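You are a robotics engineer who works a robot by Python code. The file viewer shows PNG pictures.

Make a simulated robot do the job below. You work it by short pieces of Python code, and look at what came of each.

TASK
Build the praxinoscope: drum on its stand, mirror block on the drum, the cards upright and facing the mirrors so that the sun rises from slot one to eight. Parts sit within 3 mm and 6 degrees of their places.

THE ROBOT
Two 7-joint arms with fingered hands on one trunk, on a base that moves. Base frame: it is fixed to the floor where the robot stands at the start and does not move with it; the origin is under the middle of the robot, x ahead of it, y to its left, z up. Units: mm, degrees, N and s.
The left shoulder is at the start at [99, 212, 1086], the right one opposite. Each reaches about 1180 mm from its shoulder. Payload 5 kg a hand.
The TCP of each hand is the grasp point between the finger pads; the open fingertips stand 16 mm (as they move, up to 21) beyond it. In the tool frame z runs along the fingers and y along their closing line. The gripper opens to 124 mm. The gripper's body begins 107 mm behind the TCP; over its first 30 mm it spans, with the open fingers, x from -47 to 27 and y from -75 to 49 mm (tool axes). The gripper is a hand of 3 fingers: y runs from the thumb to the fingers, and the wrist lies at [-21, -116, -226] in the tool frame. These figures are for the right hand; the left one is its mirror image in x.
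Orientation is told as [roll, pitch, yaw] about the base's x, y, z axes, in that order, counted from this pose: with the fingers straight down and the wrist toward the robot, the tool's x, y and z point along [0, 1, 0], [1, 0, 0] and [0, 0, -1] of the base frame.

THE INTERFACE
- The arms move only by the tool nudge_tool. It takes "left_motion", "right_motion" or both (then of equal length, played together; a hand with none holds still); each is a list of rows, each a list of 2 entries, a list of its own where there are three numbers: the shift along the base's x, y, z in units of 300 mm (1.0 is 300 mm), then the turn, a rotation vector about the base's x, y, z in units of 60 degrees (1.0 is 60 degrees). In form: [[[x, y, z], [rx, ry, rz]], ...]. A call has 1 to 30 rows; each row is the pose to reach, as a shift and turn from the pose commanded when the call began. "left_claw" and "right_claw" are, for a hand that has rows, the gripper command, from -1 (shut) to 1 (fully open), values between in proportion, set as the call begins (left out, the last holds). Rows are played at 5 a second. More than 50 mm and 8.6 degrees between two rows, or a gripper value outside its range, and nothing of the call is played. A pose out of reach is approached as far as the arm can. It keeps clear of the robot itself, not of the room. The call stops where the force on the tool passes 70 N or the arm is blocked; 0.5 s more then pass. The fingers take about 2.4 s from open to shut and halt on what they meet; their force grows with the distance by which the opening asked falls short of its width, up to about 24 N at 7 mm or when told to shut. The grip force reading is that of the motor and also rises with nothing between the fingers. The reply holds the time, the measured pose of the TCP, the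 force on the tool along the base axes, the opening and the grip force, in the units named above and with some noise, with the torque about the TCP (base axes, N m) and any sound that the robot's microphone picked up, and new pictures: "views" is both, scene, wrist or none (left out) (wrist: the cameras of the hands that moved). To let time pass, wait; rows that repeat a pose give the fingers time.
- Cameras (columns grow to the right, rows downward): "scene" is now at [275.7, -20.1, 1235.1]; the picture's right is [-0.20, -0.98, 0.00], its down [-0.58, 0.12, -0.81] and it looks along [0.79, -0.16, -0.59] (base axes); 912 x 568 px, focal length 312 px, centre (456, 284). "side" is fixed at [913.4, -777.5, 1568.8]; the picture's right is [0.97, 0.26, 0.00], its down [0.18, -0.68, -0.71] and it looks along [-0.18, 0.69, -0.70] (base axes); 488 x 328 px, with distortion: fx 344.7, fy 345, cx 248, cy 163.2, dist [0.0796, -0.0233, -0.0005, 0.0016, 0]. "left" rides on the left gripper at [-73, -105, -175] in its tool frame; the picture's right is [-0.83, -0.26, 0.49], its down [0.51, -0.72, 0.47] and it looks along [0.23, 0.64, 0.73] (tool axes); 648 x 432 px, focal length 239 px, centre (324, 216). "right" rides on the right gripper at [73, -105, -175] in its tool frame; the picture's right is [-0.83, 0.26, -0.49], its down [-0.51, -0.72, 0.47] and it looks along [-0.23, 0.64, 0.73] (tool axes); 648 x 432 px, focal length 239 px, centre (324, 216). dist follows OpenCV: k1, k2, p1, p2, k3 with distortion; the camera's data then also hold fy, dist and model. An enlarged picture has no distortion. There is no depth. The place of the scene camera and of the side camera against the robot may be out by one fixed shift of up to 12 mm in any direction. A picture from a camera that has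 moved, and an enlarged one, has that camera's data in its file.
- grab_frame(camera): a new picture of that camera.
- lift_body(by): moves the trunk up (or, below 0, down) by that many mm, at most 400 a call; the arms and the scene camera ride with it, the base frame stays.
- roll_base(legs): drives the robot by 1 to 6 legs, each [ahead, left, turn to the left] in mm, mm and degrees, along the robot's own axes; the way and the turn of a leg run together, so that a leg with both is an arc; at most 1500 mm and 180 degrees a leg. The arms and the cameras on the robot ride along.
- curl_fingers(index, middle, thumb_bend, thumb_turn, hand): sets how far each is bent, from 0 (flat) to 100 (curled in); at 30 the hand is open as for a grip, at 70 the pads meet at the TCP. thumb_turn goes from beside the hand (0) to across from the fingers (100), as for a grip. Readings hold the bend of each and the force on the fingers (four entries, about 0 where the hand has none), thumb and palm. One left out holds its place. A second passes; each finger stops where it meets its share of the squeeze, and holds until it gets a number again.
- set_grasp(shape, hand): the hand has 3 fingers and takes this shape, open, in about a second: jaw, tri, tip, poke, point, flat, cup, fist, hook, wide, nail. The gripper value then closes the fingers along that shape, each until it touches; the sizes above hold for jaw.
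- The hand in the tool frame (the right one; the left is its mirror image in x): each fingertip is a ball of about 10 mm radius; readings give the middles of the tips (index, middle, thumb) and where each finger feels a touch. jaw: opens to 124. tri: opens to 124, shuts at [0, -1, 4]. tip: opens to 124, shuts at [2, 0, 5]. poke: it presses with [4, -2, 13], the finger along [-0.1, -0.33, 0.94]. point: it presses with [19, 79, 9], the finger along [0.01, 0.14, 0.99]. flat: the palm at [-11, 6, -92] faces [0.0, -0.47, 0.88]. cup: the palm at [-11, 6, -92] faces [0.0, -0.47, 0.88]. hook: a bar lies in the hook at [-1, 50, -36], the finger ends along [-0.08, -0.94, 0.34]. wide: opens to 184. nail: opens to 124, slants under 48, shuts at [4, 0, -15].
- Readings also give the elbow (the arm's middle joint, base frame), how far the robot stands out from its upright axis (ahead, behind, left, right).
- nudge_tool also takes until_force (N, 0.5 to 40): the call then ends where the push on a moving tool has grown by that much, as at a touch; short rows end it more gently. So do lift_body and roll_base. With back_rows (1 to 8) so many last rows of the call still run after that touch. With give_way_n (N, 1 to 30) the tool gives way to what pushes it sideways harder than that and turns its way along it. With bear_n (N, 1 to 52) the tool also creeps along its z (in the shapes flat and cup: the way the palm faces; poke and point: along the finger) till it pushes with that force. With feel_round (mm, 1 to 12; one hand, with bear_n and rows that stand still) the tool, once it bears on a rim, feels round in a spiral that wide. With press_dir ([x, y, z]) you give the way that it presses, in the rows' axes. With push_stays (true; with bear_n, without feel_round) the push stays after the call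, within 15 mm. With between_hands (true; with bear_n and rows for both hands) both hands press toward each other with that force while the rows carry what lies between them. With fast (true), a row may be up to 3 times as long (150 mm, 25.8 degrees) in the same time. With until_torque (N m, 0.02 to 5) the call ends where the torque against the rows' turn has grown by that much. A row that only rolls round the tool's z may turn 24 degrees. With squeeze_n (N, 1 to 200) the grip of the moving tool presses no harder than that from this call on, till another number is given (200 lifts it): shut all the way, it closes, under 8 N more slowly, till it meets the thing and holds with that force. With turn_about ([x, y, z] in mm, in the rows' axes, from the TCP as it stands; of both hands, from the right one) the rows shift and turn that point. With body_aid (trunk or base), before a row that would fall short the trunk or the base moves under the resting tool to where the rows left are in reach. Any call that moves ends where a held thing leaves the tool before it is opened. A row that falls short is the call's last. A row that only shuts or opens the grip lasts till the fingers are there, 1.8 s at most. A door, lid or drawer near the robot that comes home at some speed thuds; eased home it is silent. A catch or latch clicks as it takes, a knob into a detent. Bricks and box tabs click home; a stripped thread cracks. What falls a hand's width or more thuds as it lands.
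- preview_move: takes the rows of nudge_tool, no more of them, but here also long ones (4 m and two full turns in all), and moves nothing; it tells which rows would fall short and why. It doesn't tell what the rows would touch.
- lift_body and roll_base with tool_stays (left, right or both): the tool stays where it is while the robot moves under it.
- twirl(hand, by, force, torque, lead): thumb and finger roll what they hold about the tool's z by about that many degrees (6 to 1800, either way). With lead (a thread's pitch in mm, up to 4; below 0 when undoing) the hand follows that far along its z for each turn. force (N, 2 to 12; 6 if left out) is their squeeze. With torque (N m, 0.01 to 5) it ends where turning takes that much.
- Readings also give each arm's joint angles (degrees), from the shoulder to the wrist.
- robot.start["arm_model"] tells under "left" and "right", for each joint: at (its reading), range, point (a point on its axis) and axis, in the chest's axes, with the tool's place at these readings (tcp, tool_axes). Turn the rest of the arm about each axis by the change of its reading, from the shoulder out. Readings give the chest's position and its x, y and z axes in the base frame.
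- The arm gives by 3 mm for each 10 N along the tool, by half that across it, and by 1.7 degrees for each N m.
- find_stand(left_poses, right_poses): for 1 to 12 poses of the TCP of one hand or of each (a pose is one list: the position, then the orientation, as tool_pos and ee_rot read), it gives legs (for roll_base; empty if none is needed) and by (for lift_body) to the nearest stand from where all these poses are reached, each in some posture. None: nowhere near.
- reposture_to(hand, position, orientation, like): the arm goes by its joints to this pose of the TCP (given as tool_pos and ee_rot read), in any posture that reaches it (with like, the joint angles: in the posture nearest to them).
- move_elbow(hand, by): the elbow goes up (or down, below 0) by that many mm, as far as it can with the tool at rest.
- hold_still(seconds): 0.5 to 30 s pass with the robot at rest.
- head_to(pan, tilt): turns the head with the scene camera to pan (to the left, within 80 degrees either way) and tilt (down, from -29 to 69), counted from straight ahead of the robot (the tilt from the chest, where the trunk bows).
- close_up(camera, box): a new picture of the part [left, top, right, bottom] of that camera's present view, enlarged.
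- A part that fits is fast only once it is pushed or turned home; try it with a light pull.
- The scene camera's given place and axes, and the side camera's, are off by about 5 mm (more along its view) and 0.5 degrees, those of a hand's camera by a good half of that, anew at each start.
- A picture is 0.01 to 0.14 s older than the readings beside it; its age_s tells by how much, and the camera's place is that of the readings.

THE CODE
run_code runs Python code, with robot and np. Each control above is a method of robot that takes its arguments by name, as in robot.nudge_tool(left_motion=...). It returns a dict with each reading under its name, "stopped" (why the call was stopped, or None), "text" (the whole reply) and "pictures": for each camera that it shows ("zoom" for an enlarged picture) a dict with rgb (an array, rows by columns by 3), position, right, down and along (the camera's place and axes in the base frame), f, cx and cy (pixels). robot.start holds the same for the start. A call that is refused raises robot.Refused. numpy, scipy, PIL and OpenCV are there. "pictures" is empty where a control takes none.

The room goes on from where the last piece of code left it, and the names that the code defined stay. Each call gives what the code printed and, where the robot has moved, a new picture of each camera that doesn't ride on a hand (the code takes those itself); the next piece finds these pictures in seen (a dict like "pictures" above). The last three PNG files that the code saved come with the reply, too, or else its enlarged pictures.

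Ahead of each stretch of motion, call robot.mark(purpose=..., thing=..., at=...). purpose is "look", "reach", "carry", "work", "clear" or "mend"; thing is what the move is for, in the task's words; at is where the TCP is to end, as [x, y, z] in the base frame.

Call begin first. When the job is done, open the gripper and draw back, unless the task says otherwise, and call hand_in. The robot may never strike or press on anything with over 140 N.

Request:
begin()

```text
The code runs in /workdir/runs/start0.
clock: 0.0
left_tool_pos: [705.1, 126.9, 1125.8]
left_ee_rot: [-0.1, 0.0, 0.0]
left_wrist_force: [-0.4, 0.1, 0.5]
left_torque: [-0.02, 0.0, 0.02]
left_gripper_width: 123.5
left_grip_force: 0.1
left_shape: jaw
left_bend: [30.0, 30.0, 30.0, 97.0]
left_finger forces: [0.0, 0.0, 0.0, 0.0, 0.0, 0.0]
left_fingertips: [[-9.0, 71.0, 3.7], [16.7, 69.9, 5.7], [-0.4, -72.0, 2.4]]
left_joint angles: [119.7, 36.4, -45.5, 114.2, 62.6, -115.2, 57.9]
left_elbow: [498.5, 475.3, 1065.6]
right_tool_pos: [569.1, -396.5, 1166.1]
right_ee_rot: [0.1, 0.0, 0.1]
right_wrist_force: [-0.4, -0.2, 0.1]
right_torque: [0.0, 0.02, 0.0]
right_gripper_width: 123.6
right_grip_force: 0.1
right_shape: jaw
right_bend: [30.0, 30.0, 30.0, 97.0]
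right_finger forces: [0.0, 0.0, 0.1, 0.1, 0.0, 0.0]
right_fingertips: [[9.0, 71.2, 4.2], [-16.1, 72.1, 5.2], [-0.3, -71.8, 1.4]]
right_joint angles: [44.3, 108.5, 23.7, 121.9, 100.6, -76.2, 38.9]
right_elbow: [108.6, -658.1, 1255.4]
trunk travel left (down, up): [-275.0, 288.0]
robot x, y, heading: [0.1, -0.9, -0.1]
stands out: [801.0, 297.0, 568.0, 754.0]
chest position: [82.7, -0.2, 1097.0]
chest axes: [[0.8074, 0.0, -0.59], [0.0, 1.0, 0.0], [0.59, 0.0, 0.8074]]
head pan, tilt: [-11.6, 36.2]
at 0 s; pictures: scene, side
```

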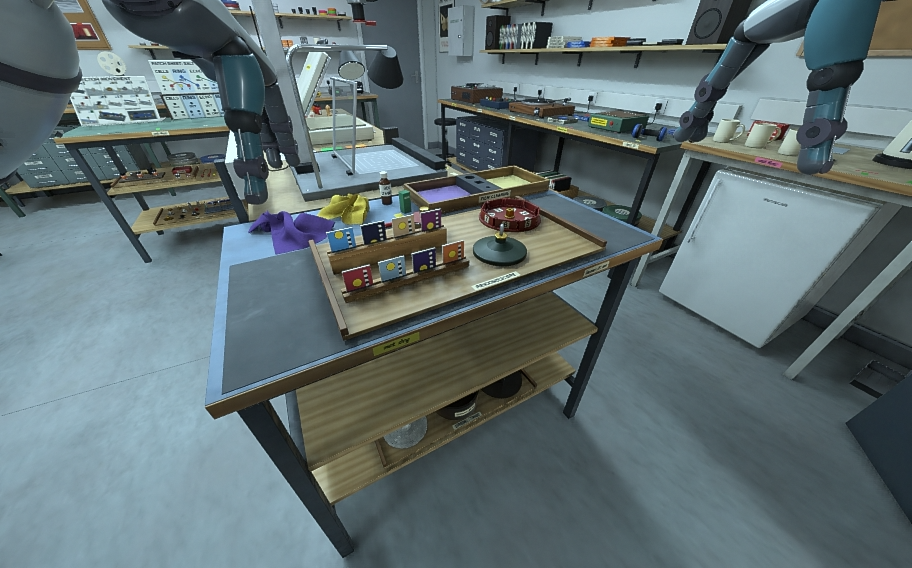

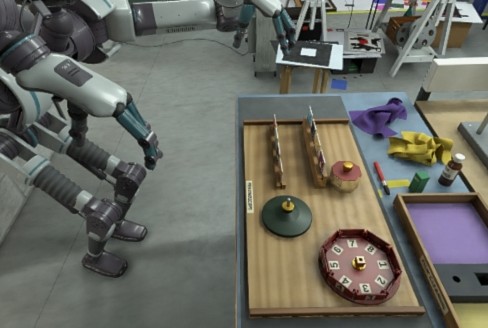

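```python
import numpy as np, cv2, json
from PIL import Image
print(robot.start.keys())
for k,v in robot.start['pictures'].items():
    print(k,{a:(b if a!='rgb' else b.shape) for a,b in v.items()})
print(robot.start['arm_model'])
z1=robot.close_up(camera='scene',box=[315,195,475,305])
z2=robot.close_up(camera='scene',box=[450,185,570,275])
z3=robot.close_up(camera='side',box=[240,95,420,320])
for i,z in enumerate([z1,z2,z3]):
    p=z['pictures']['zoom']
    print({a:(b if a!='rgb' else b.shape) for a,b in p.items()})
    Image.fromarray(p['rgb']).save(f'z{i}.png')
```

```text
dict_keys(['stopped', 'text', 'clock', 'left_tool_pos', 'left_ee_rot', 'left_wrist_force', 'left_torque', 'left_gripper_width', 'left_grip_force', 'left_shape', 'left_bend', 'left_finger forces', 'left_fingertips', 'left_joint angles', 'left_elbow', 'right_tool_pos', 'right_ee_rot', 'right_wrist_force', 'right_torque', 'right_gripper_width', 'right_grip_force', 'right_shape', 'right_bend', 'right_finger forces', 'right_fingertips', 'right_joint angles', 'right_elbow', 'trunk travel left (down, up)', 'robot x, y, heading', 'stands out', 'chest position', 'chest axes', 'head pan, tilt', 'pictures', 'arm_model'])
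scene {'position': array([ 275.7,  -20.1, 1235.1]), 'right': array([-0.2016, -0.9795,  0.    ]), 'down': array([-0.5781,  0.1189, -0.8073]), 'along': array([ 0.7907, -0.1627, -0.5902]), 'f': 311.8, 'cx': 456.0, 'cy': 284.0, 'age_s': 0.03, 'rgb': (568, 912, 3)}
right {'position': array([ 464. , -323.8, 1339.1]), 'right': array([ 0.2608, -0.8299,  0.4933]), 'down': array([-0.7215, -0.507 , -0.4715]), 'along': array([ 0.6415, -0.2329, -0.7309]), 'f': 238.6, 'cx': 324.0, 'cy': 216.0, 'age_s': 0.024, 'rgb': (432, 648, 3)}
left {'position': array([ 600.1,   53. , 1300.9]), 'right': array([-0.2621, -0.8293, -0.4935]), 'down': array([-0.7208,  0.5083, -0.4713]), 'along': array([ 0.6416,  0.2322, -0.731 ]), 'f': 238.6, 'cx': 324.0, 'cy': 216.0, 'age_s': 0.039, 'rgb': (432, 648, 3)}
side {'position': array([ 913.4, -777.5, 1568.8]), 'right': array([0.9663, 0.2573, 0.    ]), 'down': array([ 0.1805, -0.6777, -0.7129]), 'along': array([-0.1834,  0.6889, -0.7013]), 'f': 344.7, 'cx': 248.0, 'cy': 163.2, 'fy': 345.0, 'dist': array([ 0.0796, -0.0233, -0.0005,  0.0016,  0.    ]), 'model': 'radial', 'age_s': 0.035, 'rgb': (328, 488, 3)}
{'left': {'at': [119.66, 36.39, -45.5, 114.19, 62.61, -115.17, 57.92], 'range': [[-66.0, 170.0], [-23.0, 147.0], [-147.0, 147.0], [2.0, 144.0], [-164.0, 164.0], [-115.0, 115.0], [-172.0, 172.0]], 'point': [[20.0, 127.9, 0.0], [20.0, 211.7, 0.0], [120.4, 296.9, 57.2], [355.4, 474.9, 220.0], [340.8, 377.5, 327.5], [260.4, 147.3, 502.7], [313.1, 147.3, 486.8]], 'axis': [[0.0, -1.0, 0.0], [-0.4949, 0.0, 0.869], [-0.6995, -0.5932, -0.3984], [0.7143, -0.5643, -0.414], [0.2676, 0.7668, -0.5834], [-0.2455, -0.5312, -0.8109], [-0.9571, -0.0001, 0.2898]], 'slides': [False, False, False, False, False, False, False], 'tcp': [487.0, 125.9, 388.9], 'tool_axes': [[-0.0001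, 1.0, -0.0001], [0.8074, 0.0002, 0.5899], [0.5899, 0.0, -0.8074]]}, 'right': {'at': [44.32, 108.53, 23.65, 121.9, 100.62, -76.16, 38.86], 'range': [[-66.0, 170.0], [-23.0, 147.0], [-147.0, 147.0], [2.0, 144.0], [-164.0, 164.0], [-115.0, 115.0], [-172.0, 172.0]], 'point': [[20.0, -128.0, 0.0], [20.0, -211.7, 0.0], [-11.9, -347.8, 32.6], [-72.2, -660.8, 141.5], [-8.3, -601.2, 258.2], [126.3, -418.2, 454.7], [178.9, -418.2, 438.7]], 'axis': [[0.0, -1.0, 0.0], [-0.7155, 0.0, -0.6987], [-0.222, -0.9482, 0.2273], [-0.8938, 0.291, 0.3411], [0.4481, 0.6092, 0.6543], [0.1818, -0.7787, 0.6005], [0.9571, 0.0, -0.2897]], 'slides': [False, False, False, False, False, False, False], 'tcp': [352.8, -396.9, 340.9], 'tool_axes': [[0.0, 1.0, -0.0001], [0.8074, 0.0001, 0.59], [0.59, -0.0001, -0.8074]]}}
{'position': array([ 275.7,  -20.1, 1235.1]), 'right': array([-0.2016, -0.9795,  0.    ]), 'down': array([-0.5781,  0.1189, -0.8073]), 'along': array([ 0.7907, -0.1627, -0.5902]), 'f': 1610.2, 'cx': 771.0, 'cy': 459.6, 'age_s': 0.03, 'rgb': (568, 912, 3)}
{'position': array([ 275.7,  -20.1, 1235.1]), 'right': array([-0.2016, -0.9795,  0.    ]), 'down': array([-0.5781,  0.1189, -0.8073]), 'along': array([ 0.7907, -0.1627, -0.5902]), 'f': 1968.1, 'cx': 115.2, 'cy': 624.8, 'age_s': 0.03, 'rgb': (568, 912, 3)}
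{'position': array([ 913.4, -777.5, 1568.8]), 'right': array([0.9663, 0.2573, 0.    ]), 'down': array([ 0.1805, -0.6777, -0.7129]), 'along': array([-0.1834,  0.6889, -0.7013]), 'f': 507.7, 'cx': 128.0, 'cy': 99.9, 'age_s': 0.035, 'rgb': (327, 488, 3)}
at 0 s; pictures: z0.png, z1.png, z2.png
```

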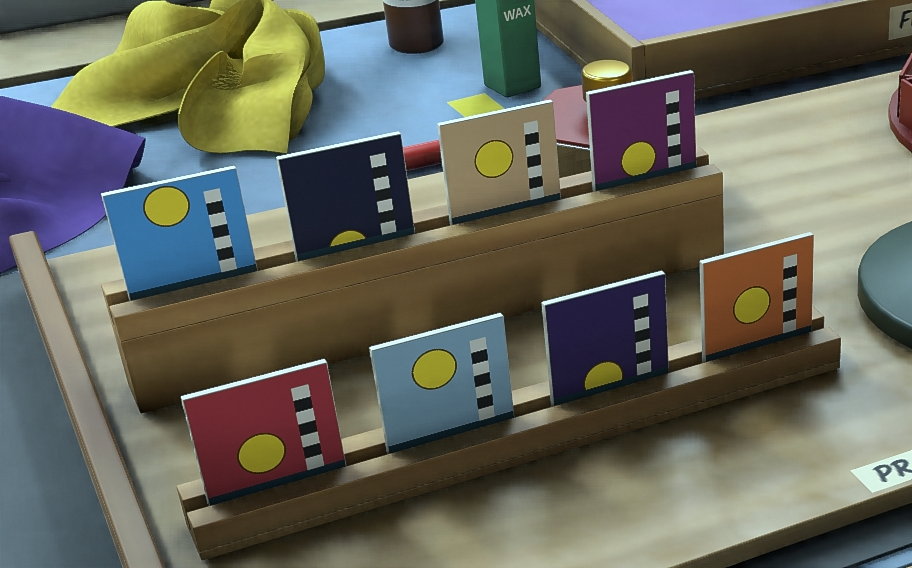

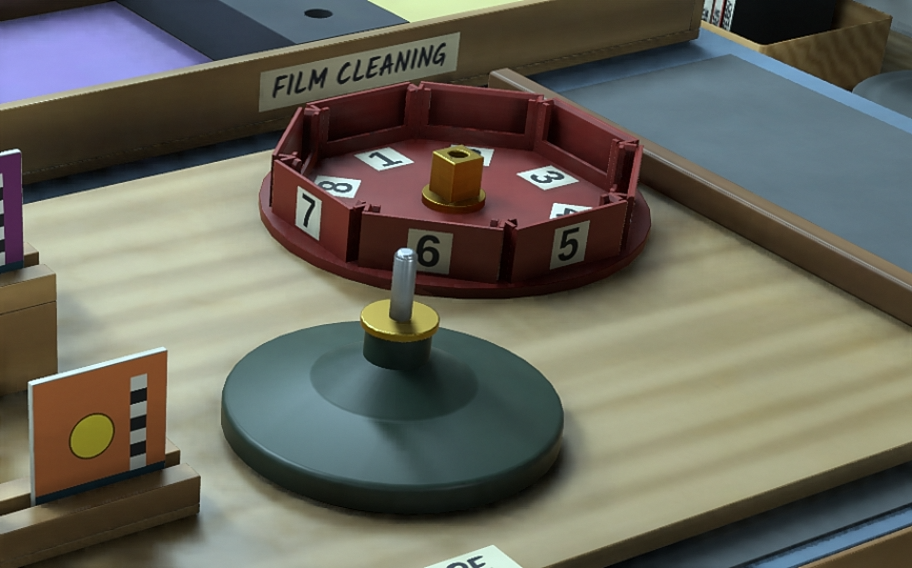

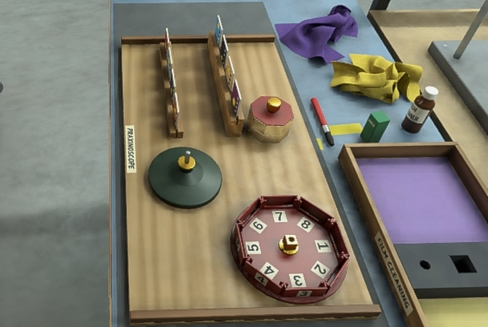

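```python
import pickle, os
P={}
def zoom(cam,box,name,show=True,scale=1):
    z=robot.close_up(camera=cam,box=[int(b) for b in box])
    p=z['pictures']['zoom']; P[name]=p
    if show:
        im=Image.fromarray(p['rgb'])
        if scale!=1: im=im.resize((int(im.width*scale),int(im.height*scale)),Image.LANCZOS)
        im.save(name+'.png')
    return p
P['cards0']=z1['pictures']['zoom'];P['ds0']=z2['pictures']['zoom']
zoom('side',[305,220,415,310],'s_drum',scale=2)
zoom('side',[252,185,327,240],'s_stand',scale=2)
zoom('side',[305,145,380,200],'s_mirror',scale=2)
for n in ['s_drum','s_stand','s_mirror']: print({a:(b if a!='rgb' else b.shape) for a,b in P[n].items()})
```

```text
{'position': array([ 913.4, -777.5, 1568.8]), 'right': array([0.9663, 0.2573, 0.    ]), 'down': array([ 0.1805, -0.6777, -0.7129]), 'along': array([-0.1834,  0.6889, -0.7013]), 'f': 1270.9, 'cx': -160.9, 'cy': -205.5, 'age_s': 0.035, 'rgb': (327, 488, 3)}
{'position': array([ 913.4, -777.5, 1568.8]), 'right': array([0.9663, 0.2573, 0.    ]), 'down': array([ 0.1805, -0.6777, -0.7129]), 'along': array([-0.1834,  0.6889, -0.7013]), 'f': 2062.2, 'cx': -2.7, 'cy': -130.0, 'age_s': 0.035, 'rgb': (327, 488, 3)}
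{'position': array([ 913.4, -777.5, 1568.8]), 'right': array([0.9663, 0.2573, 0.    ]), 'down': array([ 0.1805, -0.6777, -0.7129]), 'along': array([-0.1834,  0.6889, -0.7013]), 'f': 2062.2, 'cx': -315.6, 'cy': 108.1, 'age_s': 0.035, 'rgb': (327, 488, 3)}
at 0 s; pictures: s_drum.png, s_stand.png, s_mirror.png
```

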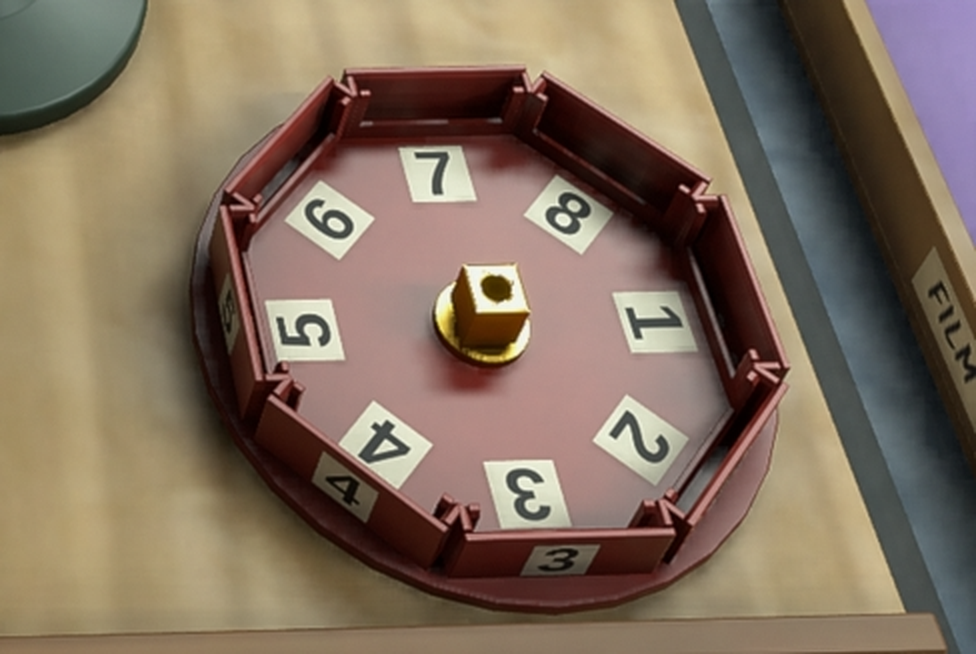

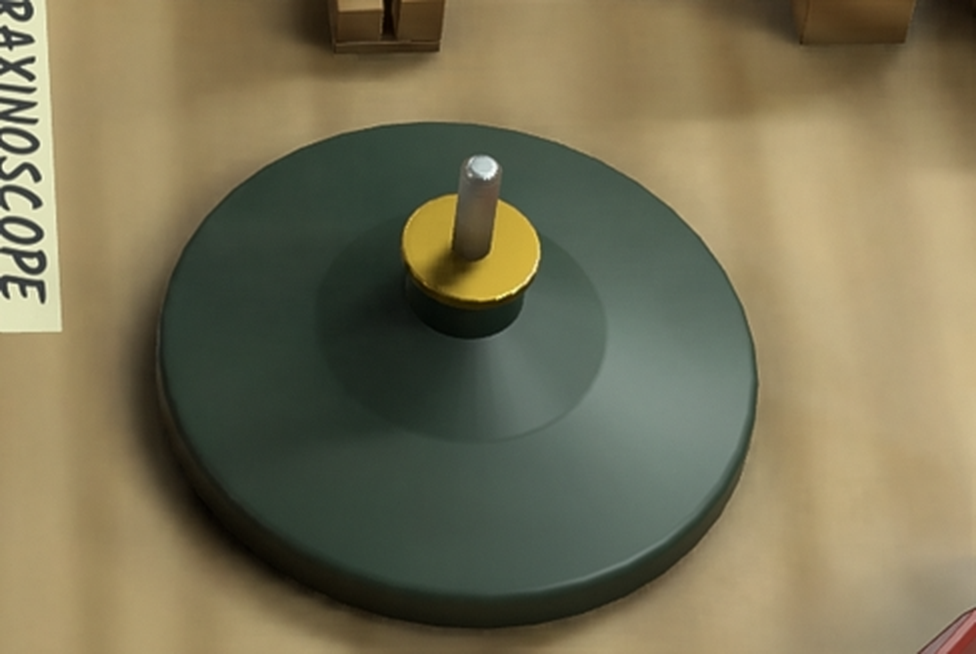

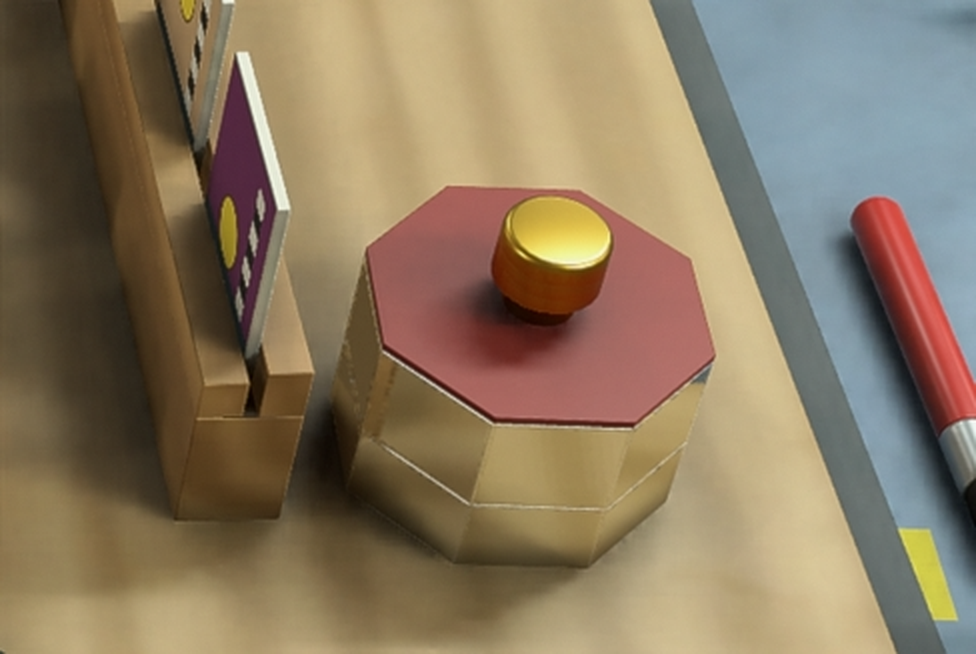

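```python
for c in ['left','right']:
    g=robot.grab_frame(camera=c); p=g['pictures'][c]; P[c+'0']=p
    Image.fromarray(p['rgb']).resize((1296,864),Image.LANCZOS).save(c+'0.png')
```

```text
at 0 s; pictures: left0.png, right0.png
```

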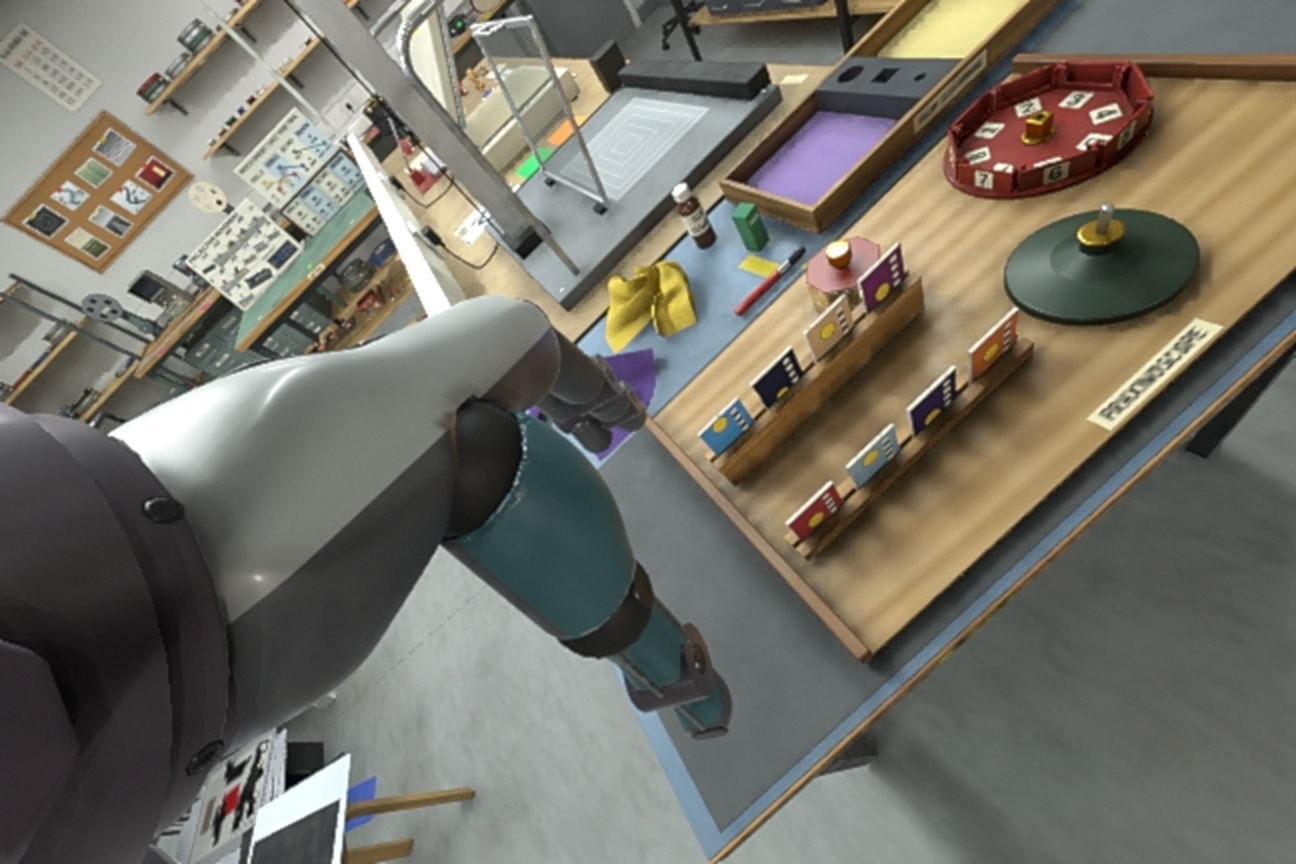

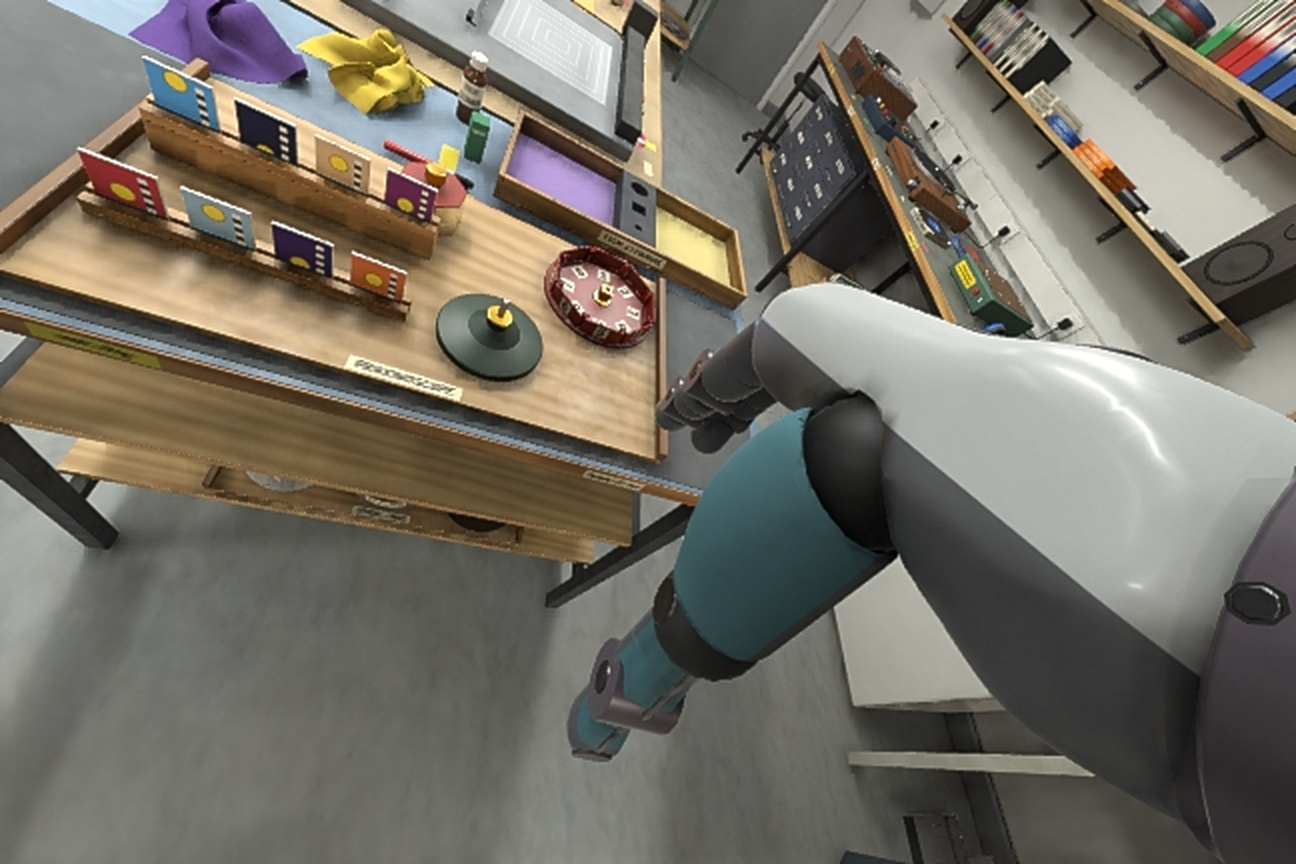

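```python
from scipy.spatial.transform import Rotation as Rot
from scipy.optimize import least_squares
np.set_printoptions(precision=2,suppress=True,linewidth=160)
def ray(p,u,v):
    d=p['along']+p['right']*(u-p['cx'])/p['f']+p['down']*(v-p['cy'])/p['f']
    return np.array(p['position'],float),d/np.linalg.norm(d)
def proj(p,X):
    X=np.asarray(X,float); d=X-p['position']
    z=d@p['along']
    return np.stack([p['cx']+p['f']*(d@p['right'])/z,p['cy']+p['f']*(d@p['down'])/z],-1)
def tri(rs):
    A=np.zeros((3,3));b=np.zeros(3)
    for o,d in rs:
        M=np.eye(3)-np.outer(d,d);A+=M;b+=M@o
    X=np.linalg.solve(A,b)
    return X,[round(float(np.linalg.norm(np.cross(X-o,d))),1) for o,d in rs]
def onz(p,u,v,z):
    o,d=ray(p,u,v); return o+d*(z-o[2])/d[2]
print('pin top',tri([ray(P['ds0'],405,252),ray(P['s_stand'],481/2,165/2),ray(P['left0'],1108/2,207/2),ray(P['right0'],507/2,301/2)]))
print('hub top',tri([ray(P['ds0'],457,153),ray(P['s_drum'],495/2,288/2),ray(P['left0'],1041/2,115/2),ray(P['right0'],609/2,290/2)]))
print('knob',tri([ray(P['cards0'],606,69),ray(P['s_mirror'],558/2,230/2),ray(P['left0'],838/2,248/2),ray(P['right0'],436/2,168/2)]))
print('purple TR',tri([ray(P['cards0'],694,72),ray(P['s_mirror'],277/2,209/2),ray(P['left0'],897/2,243/2),ray(P['right0'],436/2,187/2)]))
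print('purple TL',tri([ray(P['cards0'],588,94),ray(P['s_mirror'],237/2,53/2),ray(P['left0'],859/2,281/2),ray(P['right0'],388/2,169/2)]))
```

```text
pin top (array([ 871.5 , -245.11,  936.45]), [0.7, 1.8, 1.6, 3.5])
hub top (array([1047.79, -334.64,  893.84]), [2.8, 2.5, 1.9, 3.4])
knob (array([998.88, -88.48, 936.64]), [1.4, 3.9, 2.2, 6.7])
purple TR (array([ 938.94, -119.12,  957.66]), [3.4, 4.4, 0.4, 7.9])
purple TL (array([924.3 , -72.63, 956.75]), [1.5, 3.3, 1.3, 5.4])
at 0 s; pictures: none, as the robot has not moved
```

```python
zoom('left',[468,22,588,102],'l_drum',scale=2)
zoom('left',[485,90,605,170],'l_stand',scale=2)
zoom('right',[212,112,338,196],'r_ds',scale=2)
```

```text
at 0 s; pictures: l_drum.png, l_stand.png, r_ds.png
```

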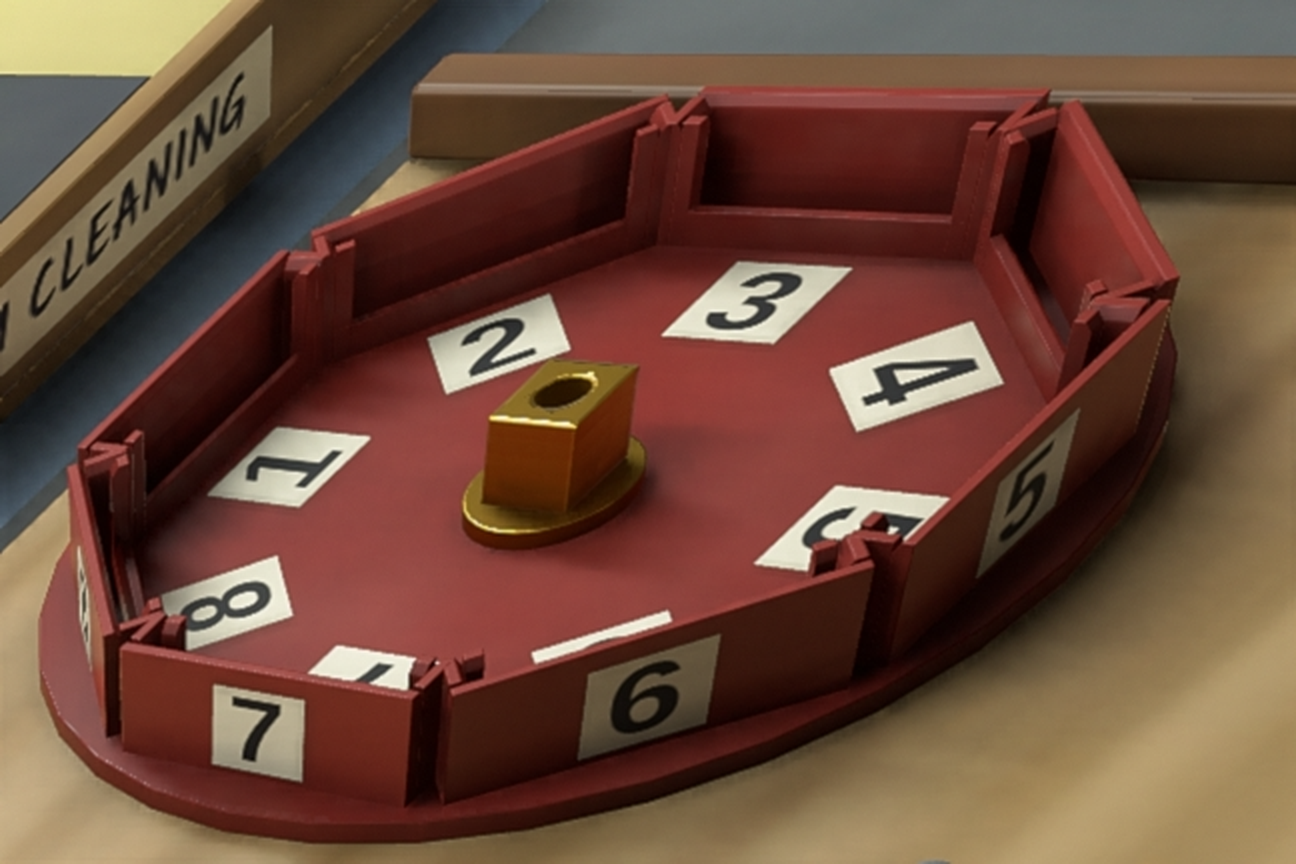

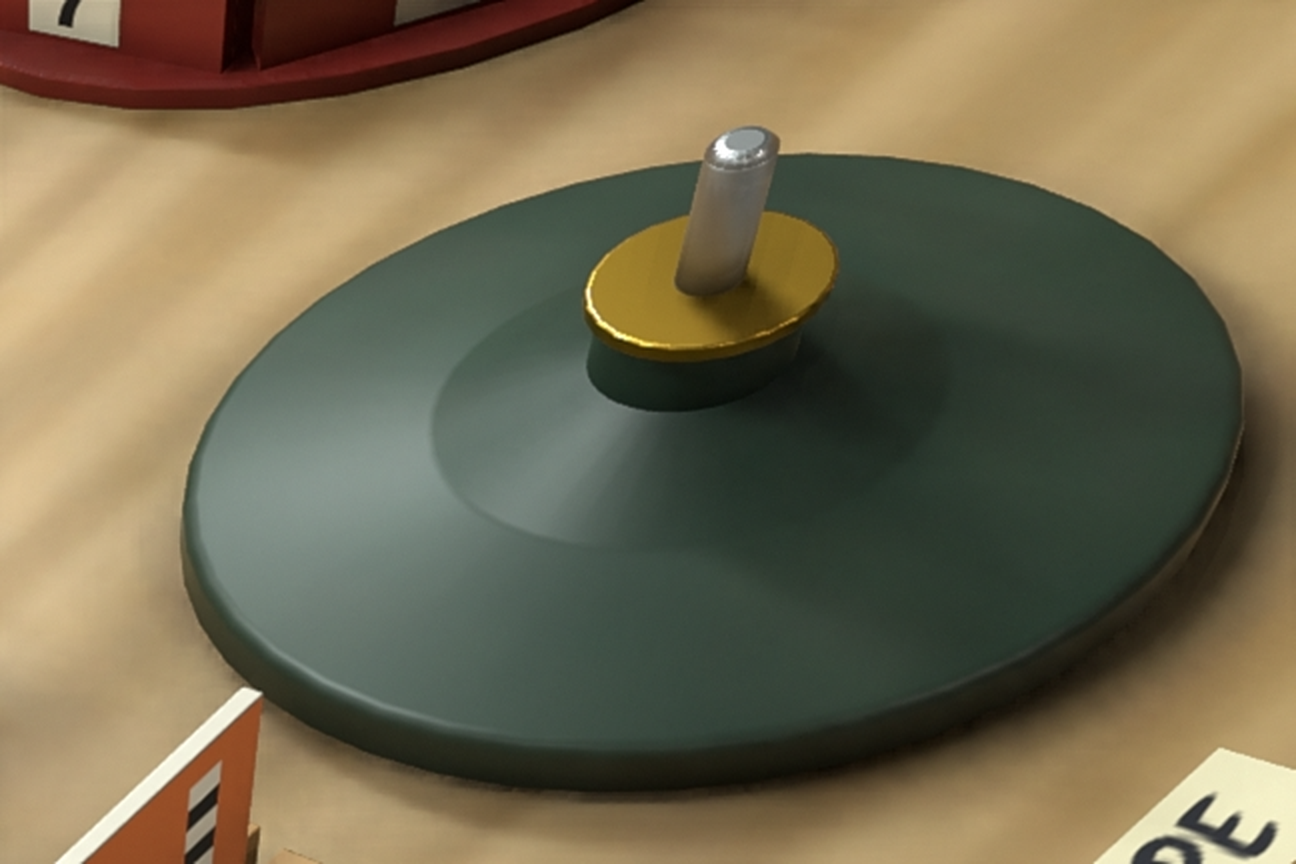

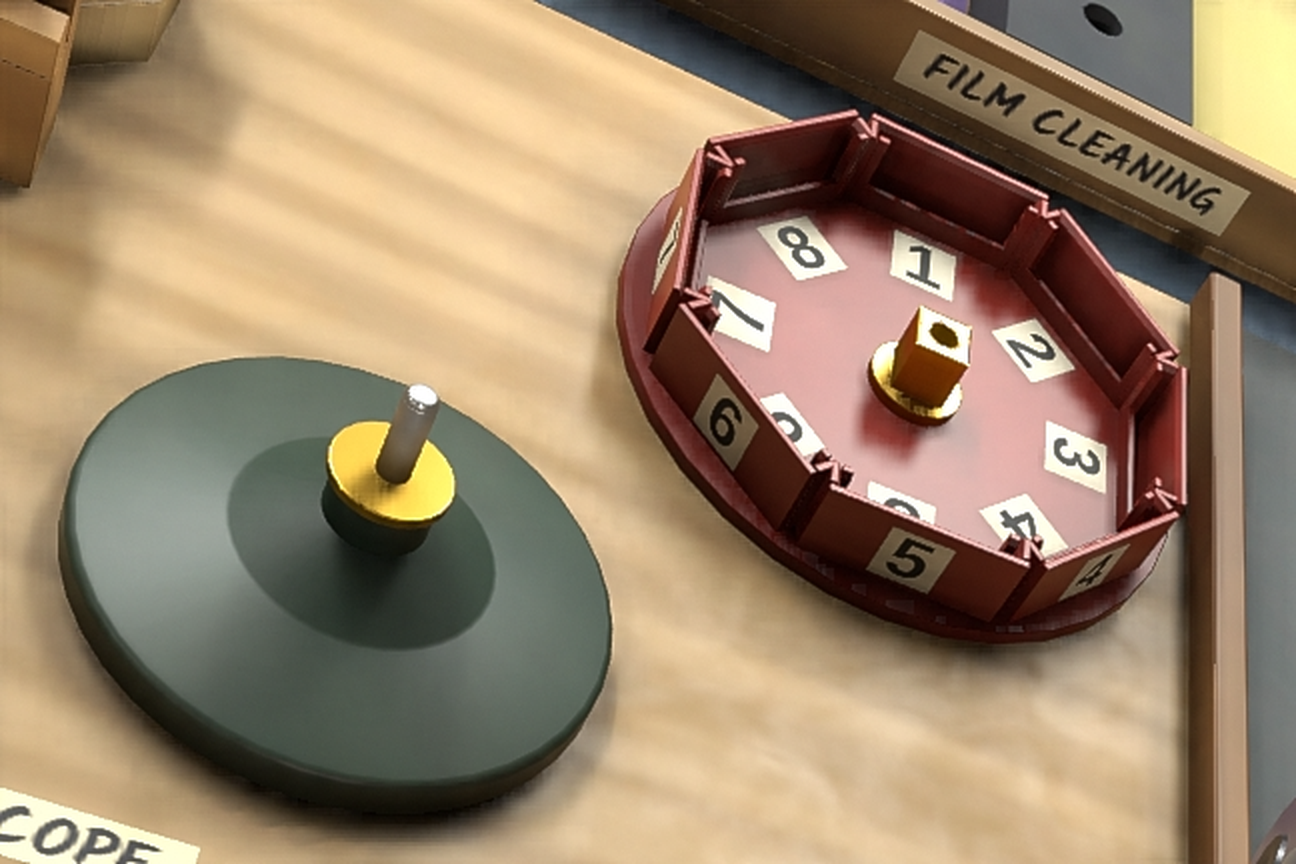

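```python
zoom('side',[255,100,390,190],'s_cards',scale=2.5)
zoom('left',[335,110,530,285],'l_cards',scale=2)
zoom('right',[30,20,240,165],'r_cards',scale=2)
```

```text
at 0 s; pictures: s_cards.png, l_cards.png, r_cards.png
```

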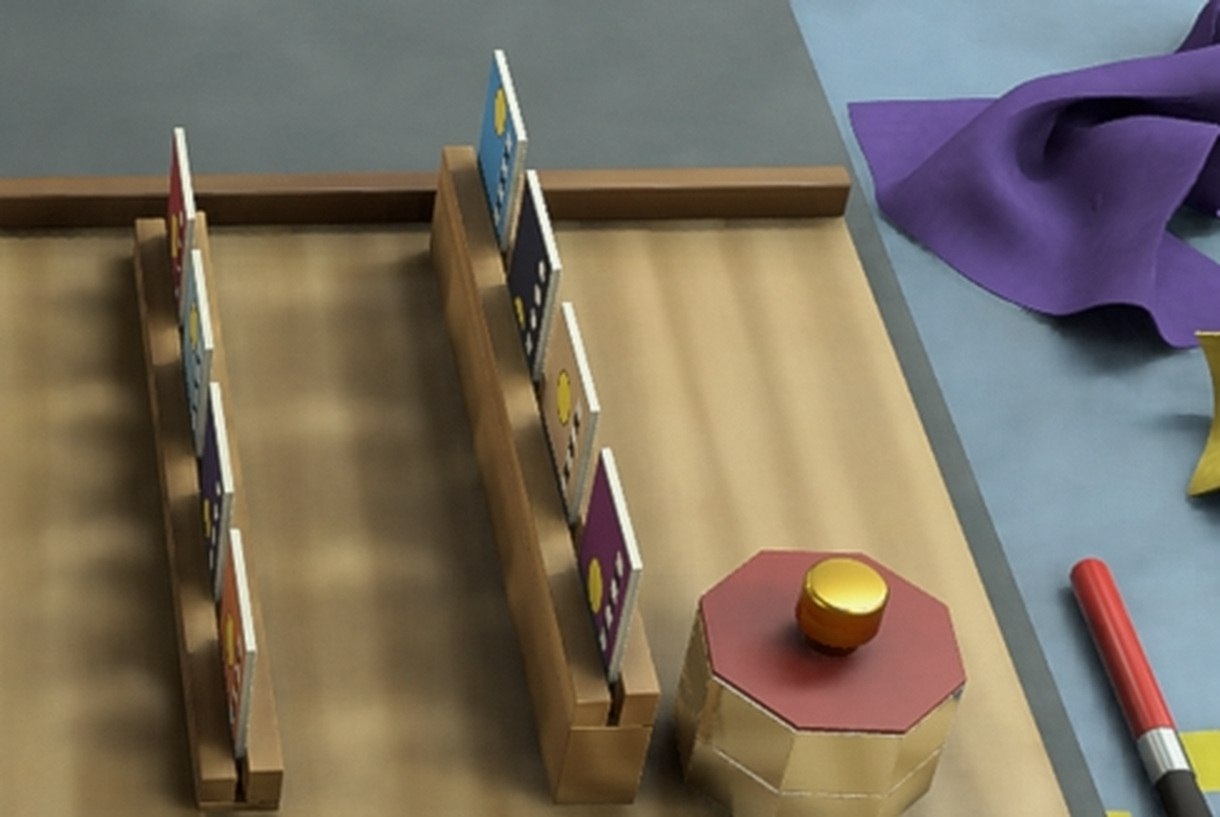

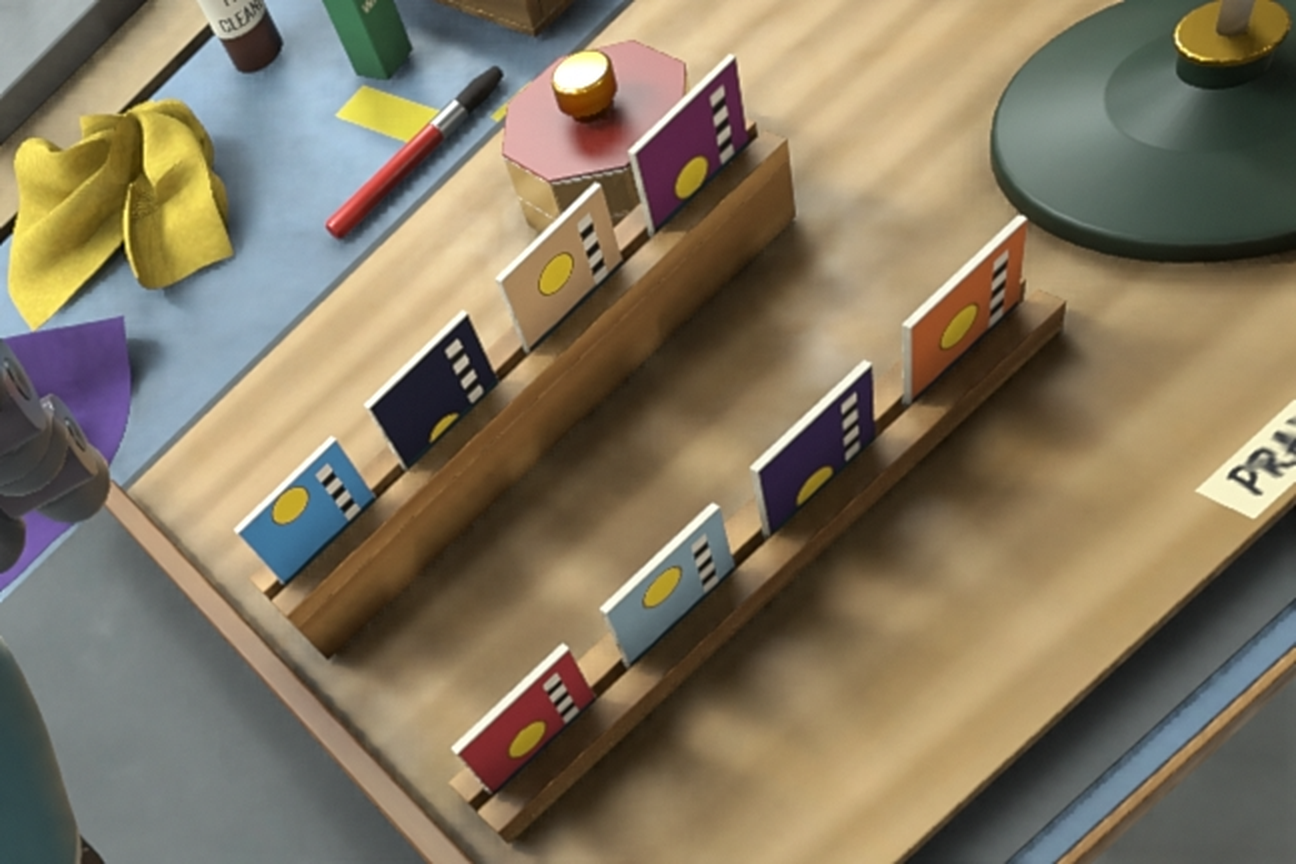

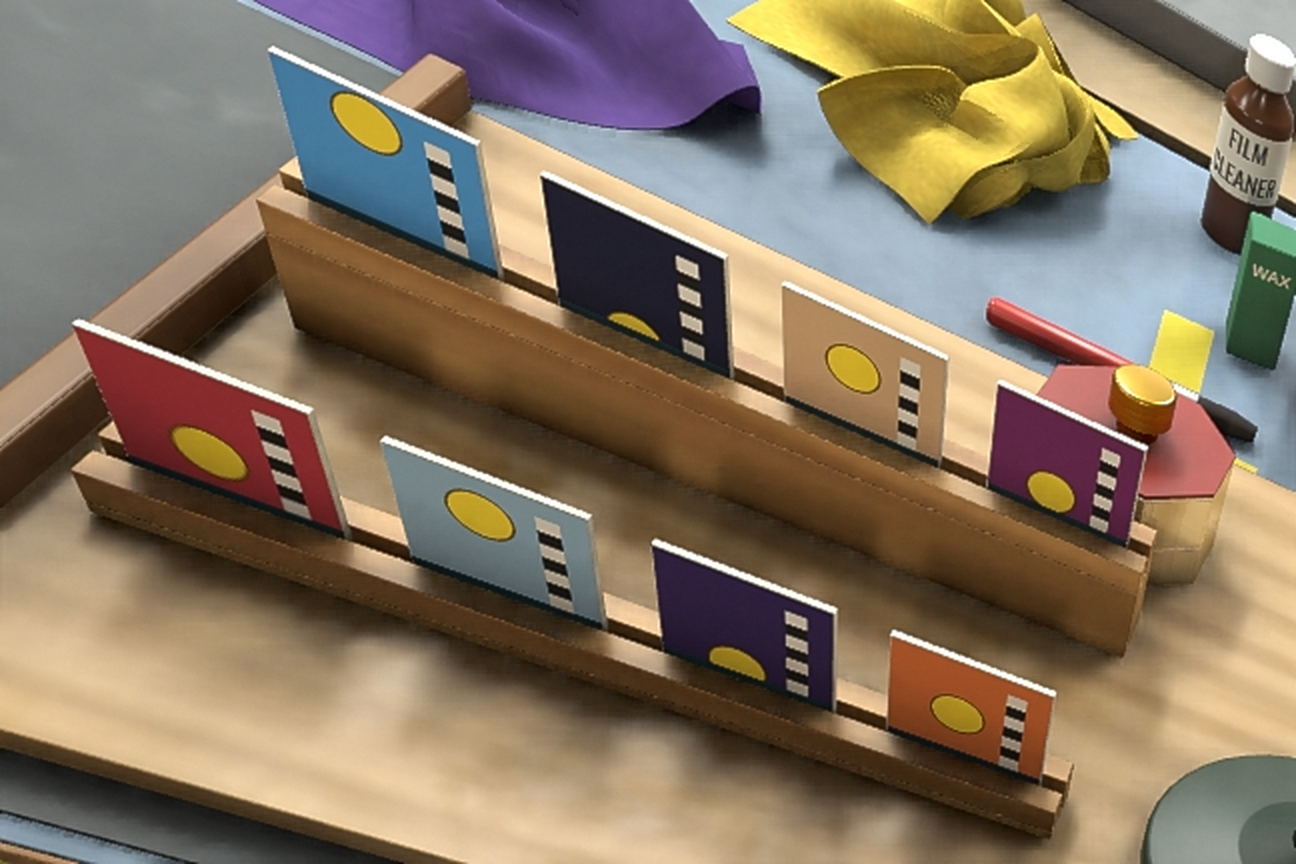

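```python
obs=[] # (pic, cam, name, u, v)
def add(pic,cam,sc,d):
    for k,(u,v) in d.items(): obs.append((pic,cam,k,u/sc,v/sc))
cn=['blue','navy','beige','purple','red','lblue','indigo','orange']
def cd(l): 
    d={}
    for n,(a,b) in zip(cn,l): d[n+'L']=a; d[n+'R']=b
    return d
add('cards0','scene',1,cd([((103,195),(235,169)),((278,158),(401,134)),((439,125),(553,102)),((588,94),(694,72)),((183,399),(326,363)),((372,350),(502,316)),((544,305),(664,274)),((701,264),(814,235))]))
add('r_cards','right',2,cd([((269,52),(476,147)),((541,178),(724,260)),((783,287),(944,360)),((998,386),(1144,451)),((74,326),(308,414)),((381,442),(588,520)),((653,545),(834,613)),((891,636),(1054,697))]))
add('l_cards','left',2,cd([((240,533),(336,440)),((371,408),(468,315)),((502,281),(600,186)),((635,153),(736,58)),((458,752),(570,649)),((607,613),(720,508)),((757,472),(872,365)),((909,328),(1027,220))]))
add('s_cards','side',2.5,cd([((495,51),(518,141)),((527,171),(552,267)),((563,304),(590,412)),((602,450),(632,570)),((174,129),(185,220)),((191,251),(204,350)),((210,383),(224,492)),((230,531),(246,651))]))
# label corners: o=outer,i=inner ; a=ccw side, b=cw side (seen from above)
add('s_drum','side',2,{'1oa':(679,290),'1ob':(698,352),'1ia':(612,291),'1ib':(629,354),'2oa':(689,439),'2ob':(655,486),'2ia':(628,395),'2ib':(593,440),'3ia':(554,460),'3ib':(483,461),
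 '8oa':(558,175),'8ob':(613,213),'8ia':(524,215),'8ib':(580,254),'4ia':(432,445),'4ib':(373,401),'hub':(495.5,288),
 'w7a':(344,68),'w7b':(526,66),'w3a':(675,532),'w3b':(466,535)})
add('l_drum','left',2,{'1oa':(208,496),'1ob':(276,427),'1ib':(370,436),'1ia':(300,507),'2oa':(427,338),'2ob':(551,295),'2ib':(571,350),'2ia':(446,394),'3oa':(736,262),'3ob':(851,268),'3ib':(775,344),'3ia':(662,336),'4ia':(829,369),'4ib':(857,432),'8ob':(160,596),'8ib':(277,556),'8ia':(294,615),'hub':(564,392),
 'w7a':(122,650),'w7b':(411,698),'w3a':(704,87),'w3b':(1051,89)})
add('r_ds','right',2,{'8oa':(757,229),'8ob':(806,216),'8ib':(847,267),'8ia':(799,281),'1oa':(892,229),'1ob':(955,260),'1ib':(954,301),'1ia':(891,270),'2ia':(992,331),'2oa':(1036,319),'2ob':(1076,369),'2ib':(1033,382),'3ia':(1046,421),'3oa':(1106,449),'3ob':(1105,493),'3ib':(1044,463),'hub':(943,334),'pin':(423,395),'col':(391,471)})
add('ds0','scene',1,{'1oa':(355,154),'1ob':(388,147),'1ib':(413,162),'1ia':(380,170),'3ia':(517,173),'3oa':(551,165),'3ob':(579,181),'3ib':(545,190),'hub':(457.5,153.5),'pin':(405,251),'col':(400,317)})
add('l_stand','left',2,{'pin':(745,139),'col':(711,279)})
add('s_stand','side',2,{'pin':(481,165),'col':(471,247)})
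add('s_mirror','side',2,{'knob':(558,231),'m1':(445,186),'m2':(580,190),'m3':(691,259),'m4':(716,356),'m5':(636,423),'m6':(494,419),'m7':(384,346),'m8':(367,249)})
add('l_cards','left',2,{'knob':(582,71),'m3':(573,52),'m4':(633,40),'m5':(686,62),'m1':(502,153),'m2':(508,103),'m8':(551,181)})
add('r_cards','right',2,{'knob':(1144,384),'m2':(1057,365),'m5':(1236,459),'m6':(1215,496)})
add('cards0','scene',1,{'knob':(606,68)})
def corr(p,c):
    q=dict(p); M=np.stack([p['right'],p['down'],p['along']],1)
    u,s,vt=np.linalg.svd(M); M=u@vt
    M2=M@Rot.from_rotvec(np.radians(c[3:])).as_matrix()
    q['position']=p['position']+M@c[:3]; q['right'],q['down'],q['along']=M2.T
    return q
cams=['scene','side','left','right']
names=sorted({o[2] for o in obs if sum(1 for q in obs if q[2]==o[2])>=2})
X0={n:tri([ray(P[o[0]],o[3],o[4]) for o in obs if o[2]==n])[0] for n in names}
sig={'scene':(7,0.4),'side':(7,0.4),'left':(2.5,0.25),'right':(2.5,0.25)}
ob=[o for o in obs if o[2] in names]
def res(x):
    C={c:x[6*i:6*i+6] for i,c in enumerate(cams)}
    X=x[24:].reshape(-1,3); r=[]
    Q={}
    for o in ob:
        if o[0] not in Q: Q[o[0]]=corr(P[o[0]],C[o[1]])
        r+=list((proj(Q[o[0]],X[names.index(o[2])])-o[3:5])/0.7)
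    for c in cams: r+=list(C[c][:3]/sig[c][0])+list(C[c][3:]/sig[c][1])
    return np.array(r)
x0=np.r_[np.zeros(24),np.concatenate([X0[n] for n in names])]
s=least_squares(res,x0,loss='soft_l1')
CAL={c:s.x[6*i:6*i+6] for i,c in enumerate(cams)}
XX=dict(zip(names,s.x[24:].reshape(-1,3)))
print(CAL)
r=res(s.x)[:2*len(ob)].reshape(-1,2)*0.7
print('rms',np.sqrt((r**2).mean()))
for o,e in zip(ob,r):
    if np.abs(e).max()>1.5: print(o[:3],e)
for n in names: print(n,XX[n])
```

```text
{'scene': array([-7.83, -0.59, -3.68,  0.02,  0.64, -0.09]), 'side': array([-1.95, -2.98, -0.67,  0.03, -0.01, -0.22]), 'left': array([-0.38,  0.25, -1.69,  0.  , -0.02, -0.12]), 'right': array([ 0.3 ,  0.27,  7.41, -0.14, -0.06,  0.09])}
rms 8.027014109779007
('s_drum', 'side', '1ib') [ 2.01 -0.25]
('s_drum', 'side', 'w7a') [90.17 -0.55]
('s_drum', 'side', 'w7b') [-90.17   0.43]
('r_ds', 'right', '1ia') [-0.38  1.9 ]
('r_ds', 'right', '3ib') [0.1  2.78]
('l_cards', 'left', 'm3') [-15.36  -0.58]
('l_cards', 'left', 'm4') [-29.81  -0.59]
('l_cards', 'left', 'm5') [-26.55 -10.46]
('l_cards', 'left', 'm1') [32.56  0.61]
('l_cards', 'left', 'm2') [ 0.07 20.53]
('l_cards', 'left', 'm8') [31.31  0.63]
('r_cards', 'right', 'm2') [ 4.76 -0.26]
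1ia [1083.44 -312.02  874.21]
1ib [1089.9  -331.45  873.88]
1oa [1102.78 -306.15  874.12]
1ob [1109.04 -325.51  873.66]
2ia [1088.37 -345.87  873.94]
2ib [1078.43 -363.52  874.25]
2oa [1106.01 -355.41  874.03]
2ob [1096.05 -373.17  874.08]
3ia [1067.34 -372.77  874.08]
3ib [1047.61 -378.46  874.24]
3oa [1073.62 -392.21  873.89]
3ob [1053.9  -397.76  874.23]
4ia [1033.45 -377.06  874.33]
4ib [1015.66 -367.52  874.08]
8ia [1056.8  -291.53  873.99]
8ib [1074.3  -300.7   874.16]
8oa [1066.7  -273.79  873.66]
8ob [1084.14 -282.93  873.77]
beigeL [903.35  -9.79 957.9 ]
beigeR [917.14 -57.4  958.17]
blueL [864.74 117.38 957.84]
blueR [879.3   70.1  957.29]
col [ 869.63 -245.65  913.61]
hub [1044.83 -333.82  896.09]
indigoL [801.85 -40.32 927.97]
indigoR [815.86 -87.95 928.23]
knob [997.08 -89.6  938.03]
lblueL [782.44  23.16 928.01]
lblueR [796.87 -24.4  927.97]
m1 [973.54 -67.38 924.83]
m2 [1003.62  -54.72  919.31]
m3 [1026.13  -86.75  933.76]
m4 [1034.59 -103.54  922.41]
m5 [1019.82 -121.88  915.59]
m6 [ 990.23 -128.75  916.14]
m8 [959.48 -77.25 910.57]
navyL [883.83  53.69 958.04]
navyR [897.88   6.11 957.95]
orangeL [ 821.02 -103.6   927.99]
orangeR [ 834.95 -151.84  928.42]
pin [ 869.69 -245.48  939.22]
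purpleL [922.44 -73.38 958.05]
purpleR [ 936.2  -121.17  958.43]
redL [763.42  86.72 927.86]
redR [777.49  39.16 927.69]
w3a [1094.88 -399.39  898.23]
w3b [1039.13 -415.81  898.94]
w7a [1050.49 -251.97  896.83]
w7b [ 995.41 -267.85  898.16]
at 0 s; pictures: none, as the robot has not moved
```

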